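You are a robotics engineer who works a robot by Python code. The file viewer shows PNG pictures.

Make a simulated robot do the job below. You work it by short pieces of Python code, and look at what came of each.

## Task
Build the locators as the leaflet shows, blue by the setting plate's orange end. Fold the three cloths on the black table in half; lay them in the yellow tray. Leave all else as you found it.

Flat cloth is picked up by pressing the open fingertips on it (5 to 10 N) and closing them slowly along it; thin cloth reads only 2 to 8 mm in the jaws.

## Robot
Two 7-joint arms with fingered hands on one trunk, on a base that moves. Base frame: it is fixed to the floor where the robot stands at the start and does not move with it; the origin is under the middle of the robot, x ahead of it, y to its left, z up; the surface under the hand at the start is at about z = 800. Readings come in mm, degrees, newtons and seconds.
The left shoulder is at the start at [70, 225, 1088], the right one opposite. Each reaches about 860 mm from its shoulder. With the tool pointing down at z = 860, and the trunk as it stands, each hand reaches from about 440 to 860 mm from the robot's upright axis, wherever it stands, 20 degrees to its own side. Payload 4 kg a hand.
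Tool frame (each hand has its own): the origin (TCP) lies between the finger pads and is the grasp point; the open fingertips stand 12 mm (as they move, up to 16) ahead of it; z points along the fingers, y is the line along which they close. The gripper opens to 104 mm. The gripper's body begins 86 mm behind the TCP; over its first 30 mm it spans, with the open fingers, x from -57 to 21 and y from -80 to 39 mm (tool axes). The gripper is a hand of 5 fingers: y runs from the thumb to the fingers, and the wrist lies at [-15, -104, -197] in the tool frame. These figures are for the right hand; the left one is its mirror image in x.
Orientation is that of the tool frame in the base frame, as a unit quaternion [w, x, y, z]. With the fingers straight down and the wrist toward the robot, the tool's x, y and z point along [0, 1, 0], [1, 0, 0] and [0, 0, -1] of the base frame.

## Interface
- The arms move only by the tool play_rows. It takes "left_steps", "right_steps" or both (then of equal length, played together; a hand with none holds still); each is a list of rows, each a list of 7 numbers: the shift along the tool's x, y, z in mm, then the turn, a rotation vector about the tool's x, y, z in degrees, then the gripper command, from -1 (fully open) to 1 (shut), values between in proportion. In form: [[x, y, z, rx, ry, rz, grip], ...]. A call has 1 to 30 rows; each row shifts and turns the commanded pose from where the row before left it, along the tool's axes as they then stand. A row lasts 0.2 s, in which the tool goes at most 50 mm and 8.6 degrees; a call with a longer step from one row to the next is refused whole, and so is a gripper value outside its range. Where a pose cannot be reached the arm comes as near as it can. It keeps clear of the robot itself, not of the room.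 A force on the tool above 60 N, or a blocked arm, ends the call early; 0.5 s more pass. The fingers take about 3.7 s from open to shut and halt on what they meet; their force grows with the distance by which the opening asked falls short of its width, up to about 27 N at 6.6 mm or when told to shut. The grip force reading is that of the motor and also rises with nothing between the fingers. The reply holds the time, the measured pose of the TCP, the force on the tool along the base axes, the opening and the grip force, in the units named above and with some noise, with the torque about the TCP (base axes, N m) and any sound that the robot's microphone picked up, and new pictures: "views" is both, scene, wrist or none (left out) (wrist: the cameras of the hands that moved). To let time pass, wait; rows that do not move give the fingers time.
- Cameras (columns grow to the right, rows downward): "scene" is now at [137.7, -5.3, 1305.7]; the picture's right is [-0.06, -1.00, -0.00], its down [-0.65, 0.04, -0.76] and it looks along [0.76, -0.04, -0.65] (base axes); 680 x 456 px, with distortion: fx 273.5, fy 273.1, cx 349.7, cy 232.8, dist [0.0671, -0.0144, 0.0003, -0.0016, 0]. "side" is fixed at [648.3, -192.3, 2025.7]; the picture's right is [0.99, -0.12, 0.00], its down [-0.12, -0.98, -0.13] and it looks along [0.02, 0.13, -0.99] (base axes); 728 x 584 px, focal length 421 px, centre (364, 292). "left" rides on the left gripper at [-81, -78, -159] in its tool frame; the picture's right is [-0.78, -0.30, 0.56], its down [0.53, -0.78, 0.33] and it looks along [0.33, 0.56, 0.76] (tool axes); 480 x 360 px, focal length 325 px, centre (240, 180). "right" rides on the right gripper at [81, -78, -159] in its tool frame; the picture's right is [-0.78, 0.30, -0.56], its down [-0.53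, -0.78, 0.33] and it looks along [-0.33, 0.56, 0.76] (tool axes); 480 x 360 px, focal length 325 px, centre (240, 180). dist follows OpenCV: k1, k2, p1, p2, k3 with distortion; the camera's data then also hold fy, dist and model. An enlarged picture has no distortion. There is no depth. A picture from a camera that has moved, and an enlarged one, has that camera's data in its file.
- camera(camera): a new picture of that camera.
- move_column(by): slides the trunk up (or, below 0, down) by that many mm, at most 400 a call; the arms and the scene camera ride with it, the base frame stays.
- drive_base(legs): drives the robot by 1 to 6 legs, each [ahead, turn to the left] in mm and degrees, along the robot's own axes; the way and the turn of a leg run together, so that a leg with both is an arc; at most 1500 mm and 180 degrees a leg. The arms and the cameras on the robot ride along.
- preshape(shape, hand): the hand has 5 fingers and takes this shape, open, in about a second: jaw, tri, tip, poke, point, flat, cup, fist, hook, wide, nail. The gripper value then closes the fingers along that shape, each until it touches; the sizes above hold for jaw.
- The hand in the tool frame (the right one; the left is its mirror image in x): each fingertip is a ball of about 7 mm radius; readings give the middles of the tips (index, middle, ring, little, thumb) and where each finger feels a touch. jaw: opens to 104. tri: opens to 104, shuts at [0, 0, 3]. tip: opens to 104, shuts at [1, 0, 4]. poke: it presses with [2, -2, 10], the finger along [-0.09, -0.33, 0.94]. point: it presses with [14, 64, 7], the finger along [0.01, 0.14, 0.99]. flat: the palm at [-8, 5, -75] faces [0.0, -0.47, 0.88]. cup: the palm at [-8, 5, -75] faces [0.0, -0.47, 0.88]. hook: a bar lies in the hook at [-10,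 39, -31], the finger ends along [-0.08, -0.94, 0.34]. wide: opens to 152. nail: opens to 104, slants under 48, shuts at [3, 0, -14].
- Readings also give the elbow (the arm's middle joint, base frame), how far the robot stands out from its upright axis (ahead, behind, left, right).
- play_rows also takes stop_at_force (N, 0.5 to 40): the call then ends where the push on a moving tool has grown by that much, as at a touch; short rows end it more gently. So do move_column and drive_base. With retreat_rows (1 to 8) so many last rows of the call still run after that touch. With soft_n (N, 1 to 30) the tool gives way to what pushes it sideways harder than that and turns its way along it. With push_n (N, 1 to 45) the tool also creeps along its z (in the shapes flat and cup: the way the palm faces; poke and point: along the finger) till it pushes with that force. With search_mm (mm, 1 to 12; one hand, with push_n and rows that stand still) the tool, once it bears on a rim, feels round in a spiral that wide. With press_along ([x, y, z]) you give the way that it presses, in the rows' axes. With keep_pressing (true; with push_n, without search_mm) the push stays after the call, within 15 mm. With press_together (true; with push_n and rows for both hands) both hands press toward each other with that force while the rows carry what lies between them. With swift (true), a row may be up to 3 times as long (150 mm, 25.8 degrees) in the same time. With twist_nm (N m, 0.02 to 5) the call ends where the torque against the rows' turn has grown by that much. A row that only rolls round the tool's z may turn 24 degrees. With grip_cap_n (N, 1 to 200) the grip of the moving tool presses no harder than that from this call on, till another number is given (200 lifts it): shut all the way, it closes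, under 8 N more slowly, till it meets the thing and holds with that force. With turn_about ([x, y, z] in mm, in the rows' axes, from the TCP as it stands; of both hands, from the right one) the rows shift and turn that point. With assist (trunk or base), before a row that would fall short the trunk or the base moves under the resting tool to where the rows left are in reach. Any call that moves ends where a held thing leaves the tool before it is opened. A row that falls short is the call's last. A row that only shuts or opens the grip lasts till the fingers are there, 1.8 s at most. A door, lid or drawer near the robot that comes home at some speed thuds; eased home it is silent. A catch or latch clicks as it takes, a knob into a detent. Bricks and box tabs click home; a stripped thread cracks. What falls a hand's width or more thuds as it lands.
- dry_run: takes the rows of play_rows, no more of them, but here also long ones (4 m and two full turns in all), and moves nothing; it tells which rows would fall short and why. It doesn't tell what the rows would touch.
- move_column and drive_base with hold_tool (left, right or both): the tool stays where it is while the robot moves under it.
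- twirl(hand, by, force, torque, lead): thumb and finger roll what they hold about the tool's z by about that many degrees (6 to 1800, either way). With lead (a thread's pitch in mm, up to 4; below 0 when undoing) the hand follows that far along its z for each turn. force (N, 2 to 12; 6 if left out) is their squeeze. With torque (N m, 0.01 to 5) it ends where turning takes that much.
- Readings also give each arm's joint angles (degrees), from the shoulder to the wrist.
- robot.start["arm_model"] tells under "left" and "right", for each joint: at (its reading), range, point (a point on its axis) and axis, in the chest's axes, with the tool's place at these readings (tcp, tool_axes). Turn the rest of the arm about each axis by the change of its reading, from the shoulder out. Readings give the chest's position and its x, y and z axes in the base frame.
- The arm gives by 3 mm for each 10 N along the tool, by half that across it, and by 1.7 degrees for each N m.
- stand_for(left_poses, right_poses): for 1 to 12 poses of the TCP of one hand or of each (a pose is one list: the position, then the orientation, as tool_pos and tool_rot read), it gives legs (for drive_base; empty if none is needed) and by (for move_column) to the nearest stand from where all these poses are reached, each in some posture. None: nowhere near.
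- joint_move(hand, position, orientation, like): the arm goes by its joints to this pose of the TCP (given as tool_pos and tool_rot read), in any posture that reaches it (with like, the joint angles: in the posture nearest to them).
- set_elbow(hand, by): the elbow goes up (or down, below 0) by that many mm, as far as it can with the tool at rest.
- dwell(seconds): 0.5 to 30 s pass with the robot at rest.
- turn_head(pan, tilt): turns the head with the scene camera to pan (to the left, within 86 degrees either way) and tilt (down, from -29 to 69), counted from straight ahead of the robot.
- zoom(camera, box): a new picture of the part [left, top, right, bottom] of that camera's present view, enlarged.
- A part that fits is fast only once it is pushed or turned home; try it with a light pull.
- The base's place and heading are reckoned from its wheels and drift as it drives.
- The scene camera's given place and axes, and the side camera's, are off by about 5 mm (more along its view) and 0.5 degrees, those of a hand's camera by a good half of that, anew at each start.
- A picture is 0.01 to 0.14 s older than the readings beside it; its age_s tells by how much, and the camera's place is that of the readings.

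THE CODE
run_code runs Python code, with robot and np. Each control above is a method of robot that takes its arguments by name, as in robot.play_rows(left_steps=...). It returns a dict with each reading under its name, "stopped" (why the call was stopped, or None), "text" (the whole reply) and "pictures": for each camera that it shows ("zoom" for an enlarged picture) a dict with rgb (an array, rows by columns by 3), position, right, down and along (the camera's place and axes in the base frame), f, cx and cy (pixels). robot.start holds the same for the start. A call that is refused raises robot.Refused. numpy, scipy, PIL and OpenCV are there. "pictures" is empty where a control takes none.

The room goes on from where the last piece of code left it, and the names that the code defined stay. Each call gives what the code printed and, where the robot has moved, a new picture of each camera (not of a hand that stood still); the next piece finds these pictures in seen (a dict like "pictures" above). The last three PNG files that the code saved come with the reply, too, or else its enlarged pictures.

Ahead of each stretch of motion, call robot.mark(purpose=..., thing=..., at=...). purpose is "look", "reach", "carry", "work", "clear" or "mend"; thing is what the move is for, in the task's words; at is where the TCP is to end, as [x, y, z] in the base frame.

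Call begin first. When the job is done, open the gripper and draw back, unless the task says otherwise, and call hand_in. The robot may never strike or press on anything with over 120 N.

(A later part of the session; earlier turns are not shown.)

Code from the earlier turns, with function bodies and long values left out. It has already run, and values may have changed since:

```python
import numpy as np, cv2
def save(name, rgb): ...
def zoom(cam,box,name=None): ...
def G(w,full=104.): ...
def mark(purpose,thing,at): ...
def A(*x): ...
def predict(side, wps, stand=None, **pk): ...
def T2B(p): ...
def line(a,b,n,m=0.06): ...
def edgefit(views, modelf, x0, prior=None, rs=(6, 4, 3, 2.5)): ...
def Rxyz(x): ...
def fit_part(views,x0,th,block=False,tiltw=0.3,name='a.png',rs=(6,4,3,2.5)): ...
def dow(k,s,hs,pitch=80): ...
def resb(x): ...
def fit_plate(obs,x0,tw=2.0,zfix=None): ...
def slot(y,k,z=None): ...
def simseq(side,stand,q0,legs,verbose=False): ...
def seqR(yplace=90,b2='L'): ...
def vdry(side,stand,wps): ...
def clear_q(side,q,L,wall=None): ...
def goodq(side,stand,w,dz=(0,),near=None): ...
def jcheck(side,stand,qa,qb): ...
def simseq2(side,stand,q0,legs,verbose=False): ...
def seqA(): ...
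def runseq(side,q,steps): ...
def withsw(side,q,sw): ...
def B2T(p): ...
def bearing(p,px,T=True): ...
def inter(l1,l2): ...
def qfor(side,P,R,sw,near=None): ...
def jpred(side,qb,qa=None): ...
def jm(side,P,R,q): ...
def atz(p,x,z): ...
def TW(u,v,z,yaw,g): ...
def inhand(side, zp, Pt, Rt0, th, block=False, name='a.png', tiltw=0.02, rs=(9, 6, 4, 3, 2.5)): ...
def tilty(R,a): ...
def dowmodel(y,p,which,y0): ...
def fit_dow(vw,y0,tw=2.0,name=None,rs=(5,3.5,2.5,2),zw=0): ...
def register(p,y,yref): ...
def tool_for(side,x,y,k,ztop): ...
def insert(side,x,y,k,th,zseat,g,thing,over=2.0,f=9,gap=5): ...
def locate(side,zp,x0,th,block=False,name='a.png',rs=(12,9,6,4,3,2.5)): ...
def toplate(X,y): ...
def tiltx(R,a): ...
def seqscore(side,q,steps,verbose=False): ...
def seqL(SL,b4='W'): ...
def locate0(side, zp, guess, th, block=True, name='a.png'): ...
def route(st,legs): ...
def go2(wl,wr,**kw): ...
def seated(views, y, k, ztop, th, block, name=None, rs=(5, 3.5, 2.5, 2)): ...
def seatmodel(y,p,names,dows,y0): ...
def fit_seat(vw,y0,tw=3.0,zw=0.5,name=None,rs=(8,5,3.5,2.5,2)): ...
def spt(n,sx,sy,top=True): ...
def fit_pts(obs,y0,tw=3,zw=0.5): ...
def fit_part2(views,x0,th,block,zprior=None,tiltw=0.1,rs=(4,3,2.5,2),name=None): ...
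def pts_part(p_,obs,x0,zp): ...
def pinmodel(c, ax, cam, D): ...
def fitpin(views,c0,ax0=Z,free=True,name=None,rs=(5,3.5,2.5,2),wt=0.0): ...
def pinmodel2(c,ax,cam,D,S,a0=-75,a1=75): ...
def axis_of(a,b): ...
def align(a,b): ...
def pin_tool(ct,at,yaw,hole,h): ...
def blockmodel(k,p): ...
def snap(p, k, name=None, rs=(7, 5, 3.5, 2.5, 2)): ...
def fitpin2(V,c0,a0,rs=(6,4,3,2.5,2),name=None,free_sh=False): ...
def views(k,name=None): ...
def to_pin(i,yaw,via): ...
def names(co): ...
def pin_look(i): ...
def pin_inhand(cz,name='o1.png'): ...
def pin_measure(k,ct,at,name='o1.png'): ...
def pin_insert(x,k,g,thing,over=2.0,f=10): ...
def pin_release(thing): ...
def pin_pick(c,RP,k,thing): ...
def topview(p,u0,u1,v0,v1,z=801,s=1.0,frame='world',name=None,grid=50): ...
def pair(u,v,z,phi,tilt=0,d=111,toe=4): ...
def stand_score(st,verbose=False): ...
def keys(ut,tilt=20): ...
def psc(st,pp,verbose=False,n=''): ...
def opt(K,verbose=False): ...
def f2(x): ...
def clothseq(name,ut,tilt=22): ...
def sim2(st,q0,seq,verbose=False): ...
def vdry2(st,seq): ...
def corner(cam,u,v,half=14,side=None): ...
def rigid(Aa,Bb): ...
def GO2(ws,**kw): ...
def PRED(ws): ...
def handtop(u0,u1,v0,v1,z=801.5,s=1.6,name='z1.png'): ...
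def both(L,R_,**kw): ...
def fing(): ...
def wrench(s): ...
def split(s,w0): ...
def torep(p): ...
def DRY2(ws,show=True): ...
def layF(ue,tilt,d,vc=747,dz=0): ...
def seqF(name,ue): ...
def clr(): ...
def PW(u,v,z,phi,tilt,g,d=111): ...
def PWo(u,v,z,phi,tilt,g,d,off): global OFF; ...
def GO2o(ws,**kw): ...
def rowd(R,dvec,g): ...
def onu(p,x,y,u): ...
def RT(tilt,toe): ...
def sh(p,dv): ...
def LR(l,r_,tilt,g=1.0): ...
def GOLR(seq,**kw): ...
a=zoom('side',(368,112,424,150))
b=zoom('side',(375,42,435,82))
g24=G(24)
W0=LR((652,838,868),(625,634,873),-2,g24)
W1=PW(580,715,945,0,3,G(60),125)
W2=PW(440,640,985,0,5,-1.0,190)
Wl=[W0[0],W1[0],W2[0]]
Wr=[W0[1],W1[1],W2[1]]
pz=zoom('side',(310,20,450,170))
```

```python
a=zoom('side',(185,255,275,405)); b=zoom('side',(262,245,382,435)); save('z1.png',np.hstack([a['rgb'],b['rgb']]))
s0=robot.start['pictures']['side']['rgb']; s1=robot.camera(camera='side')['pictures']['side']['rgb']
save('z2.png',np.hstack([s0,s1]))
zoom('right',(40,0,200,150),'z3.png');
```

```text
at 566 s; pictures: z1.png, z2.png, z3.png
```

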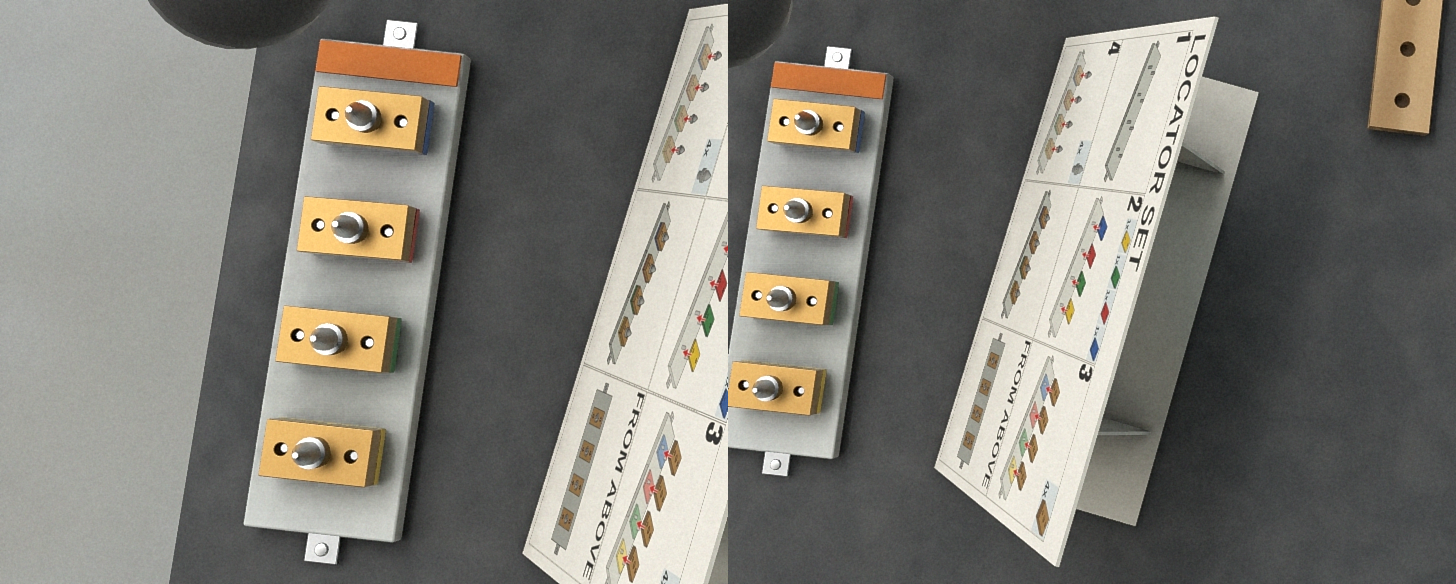

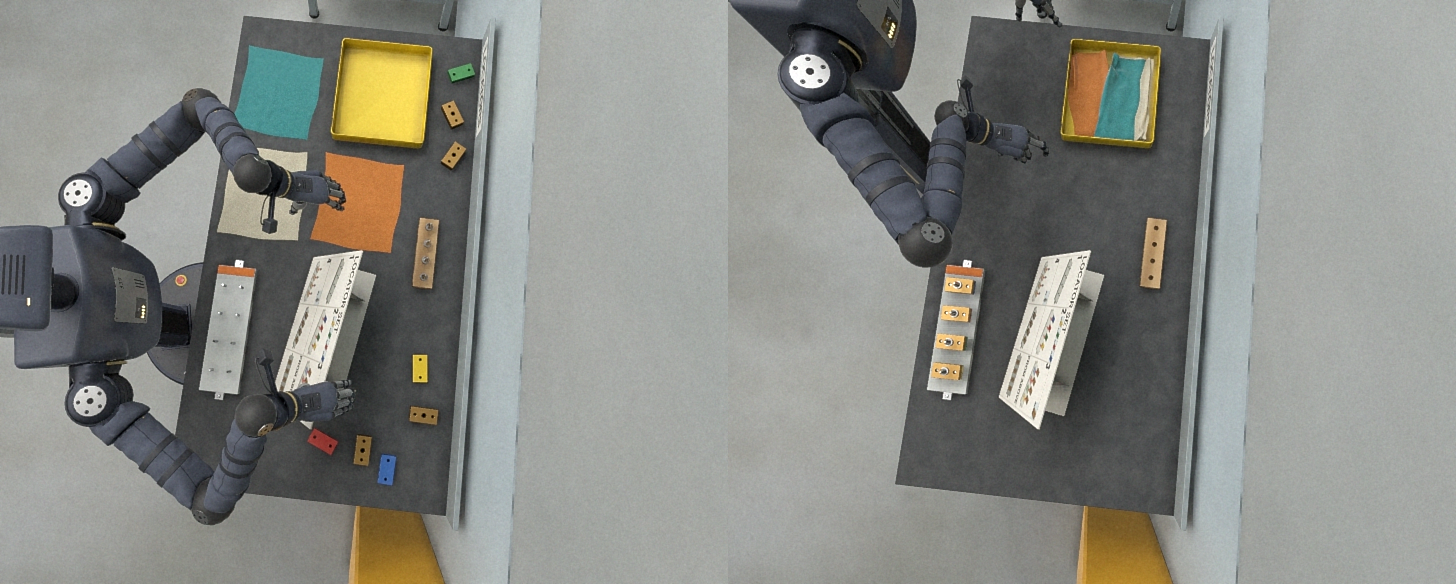

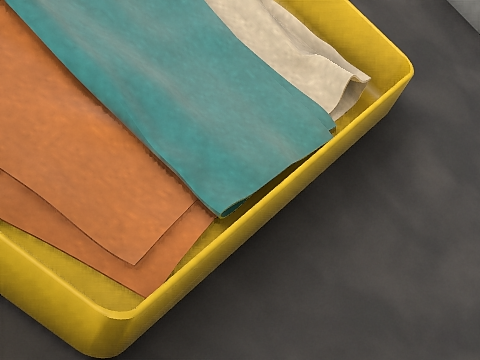

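Request:
hand_in()

```text
Handed in.
```

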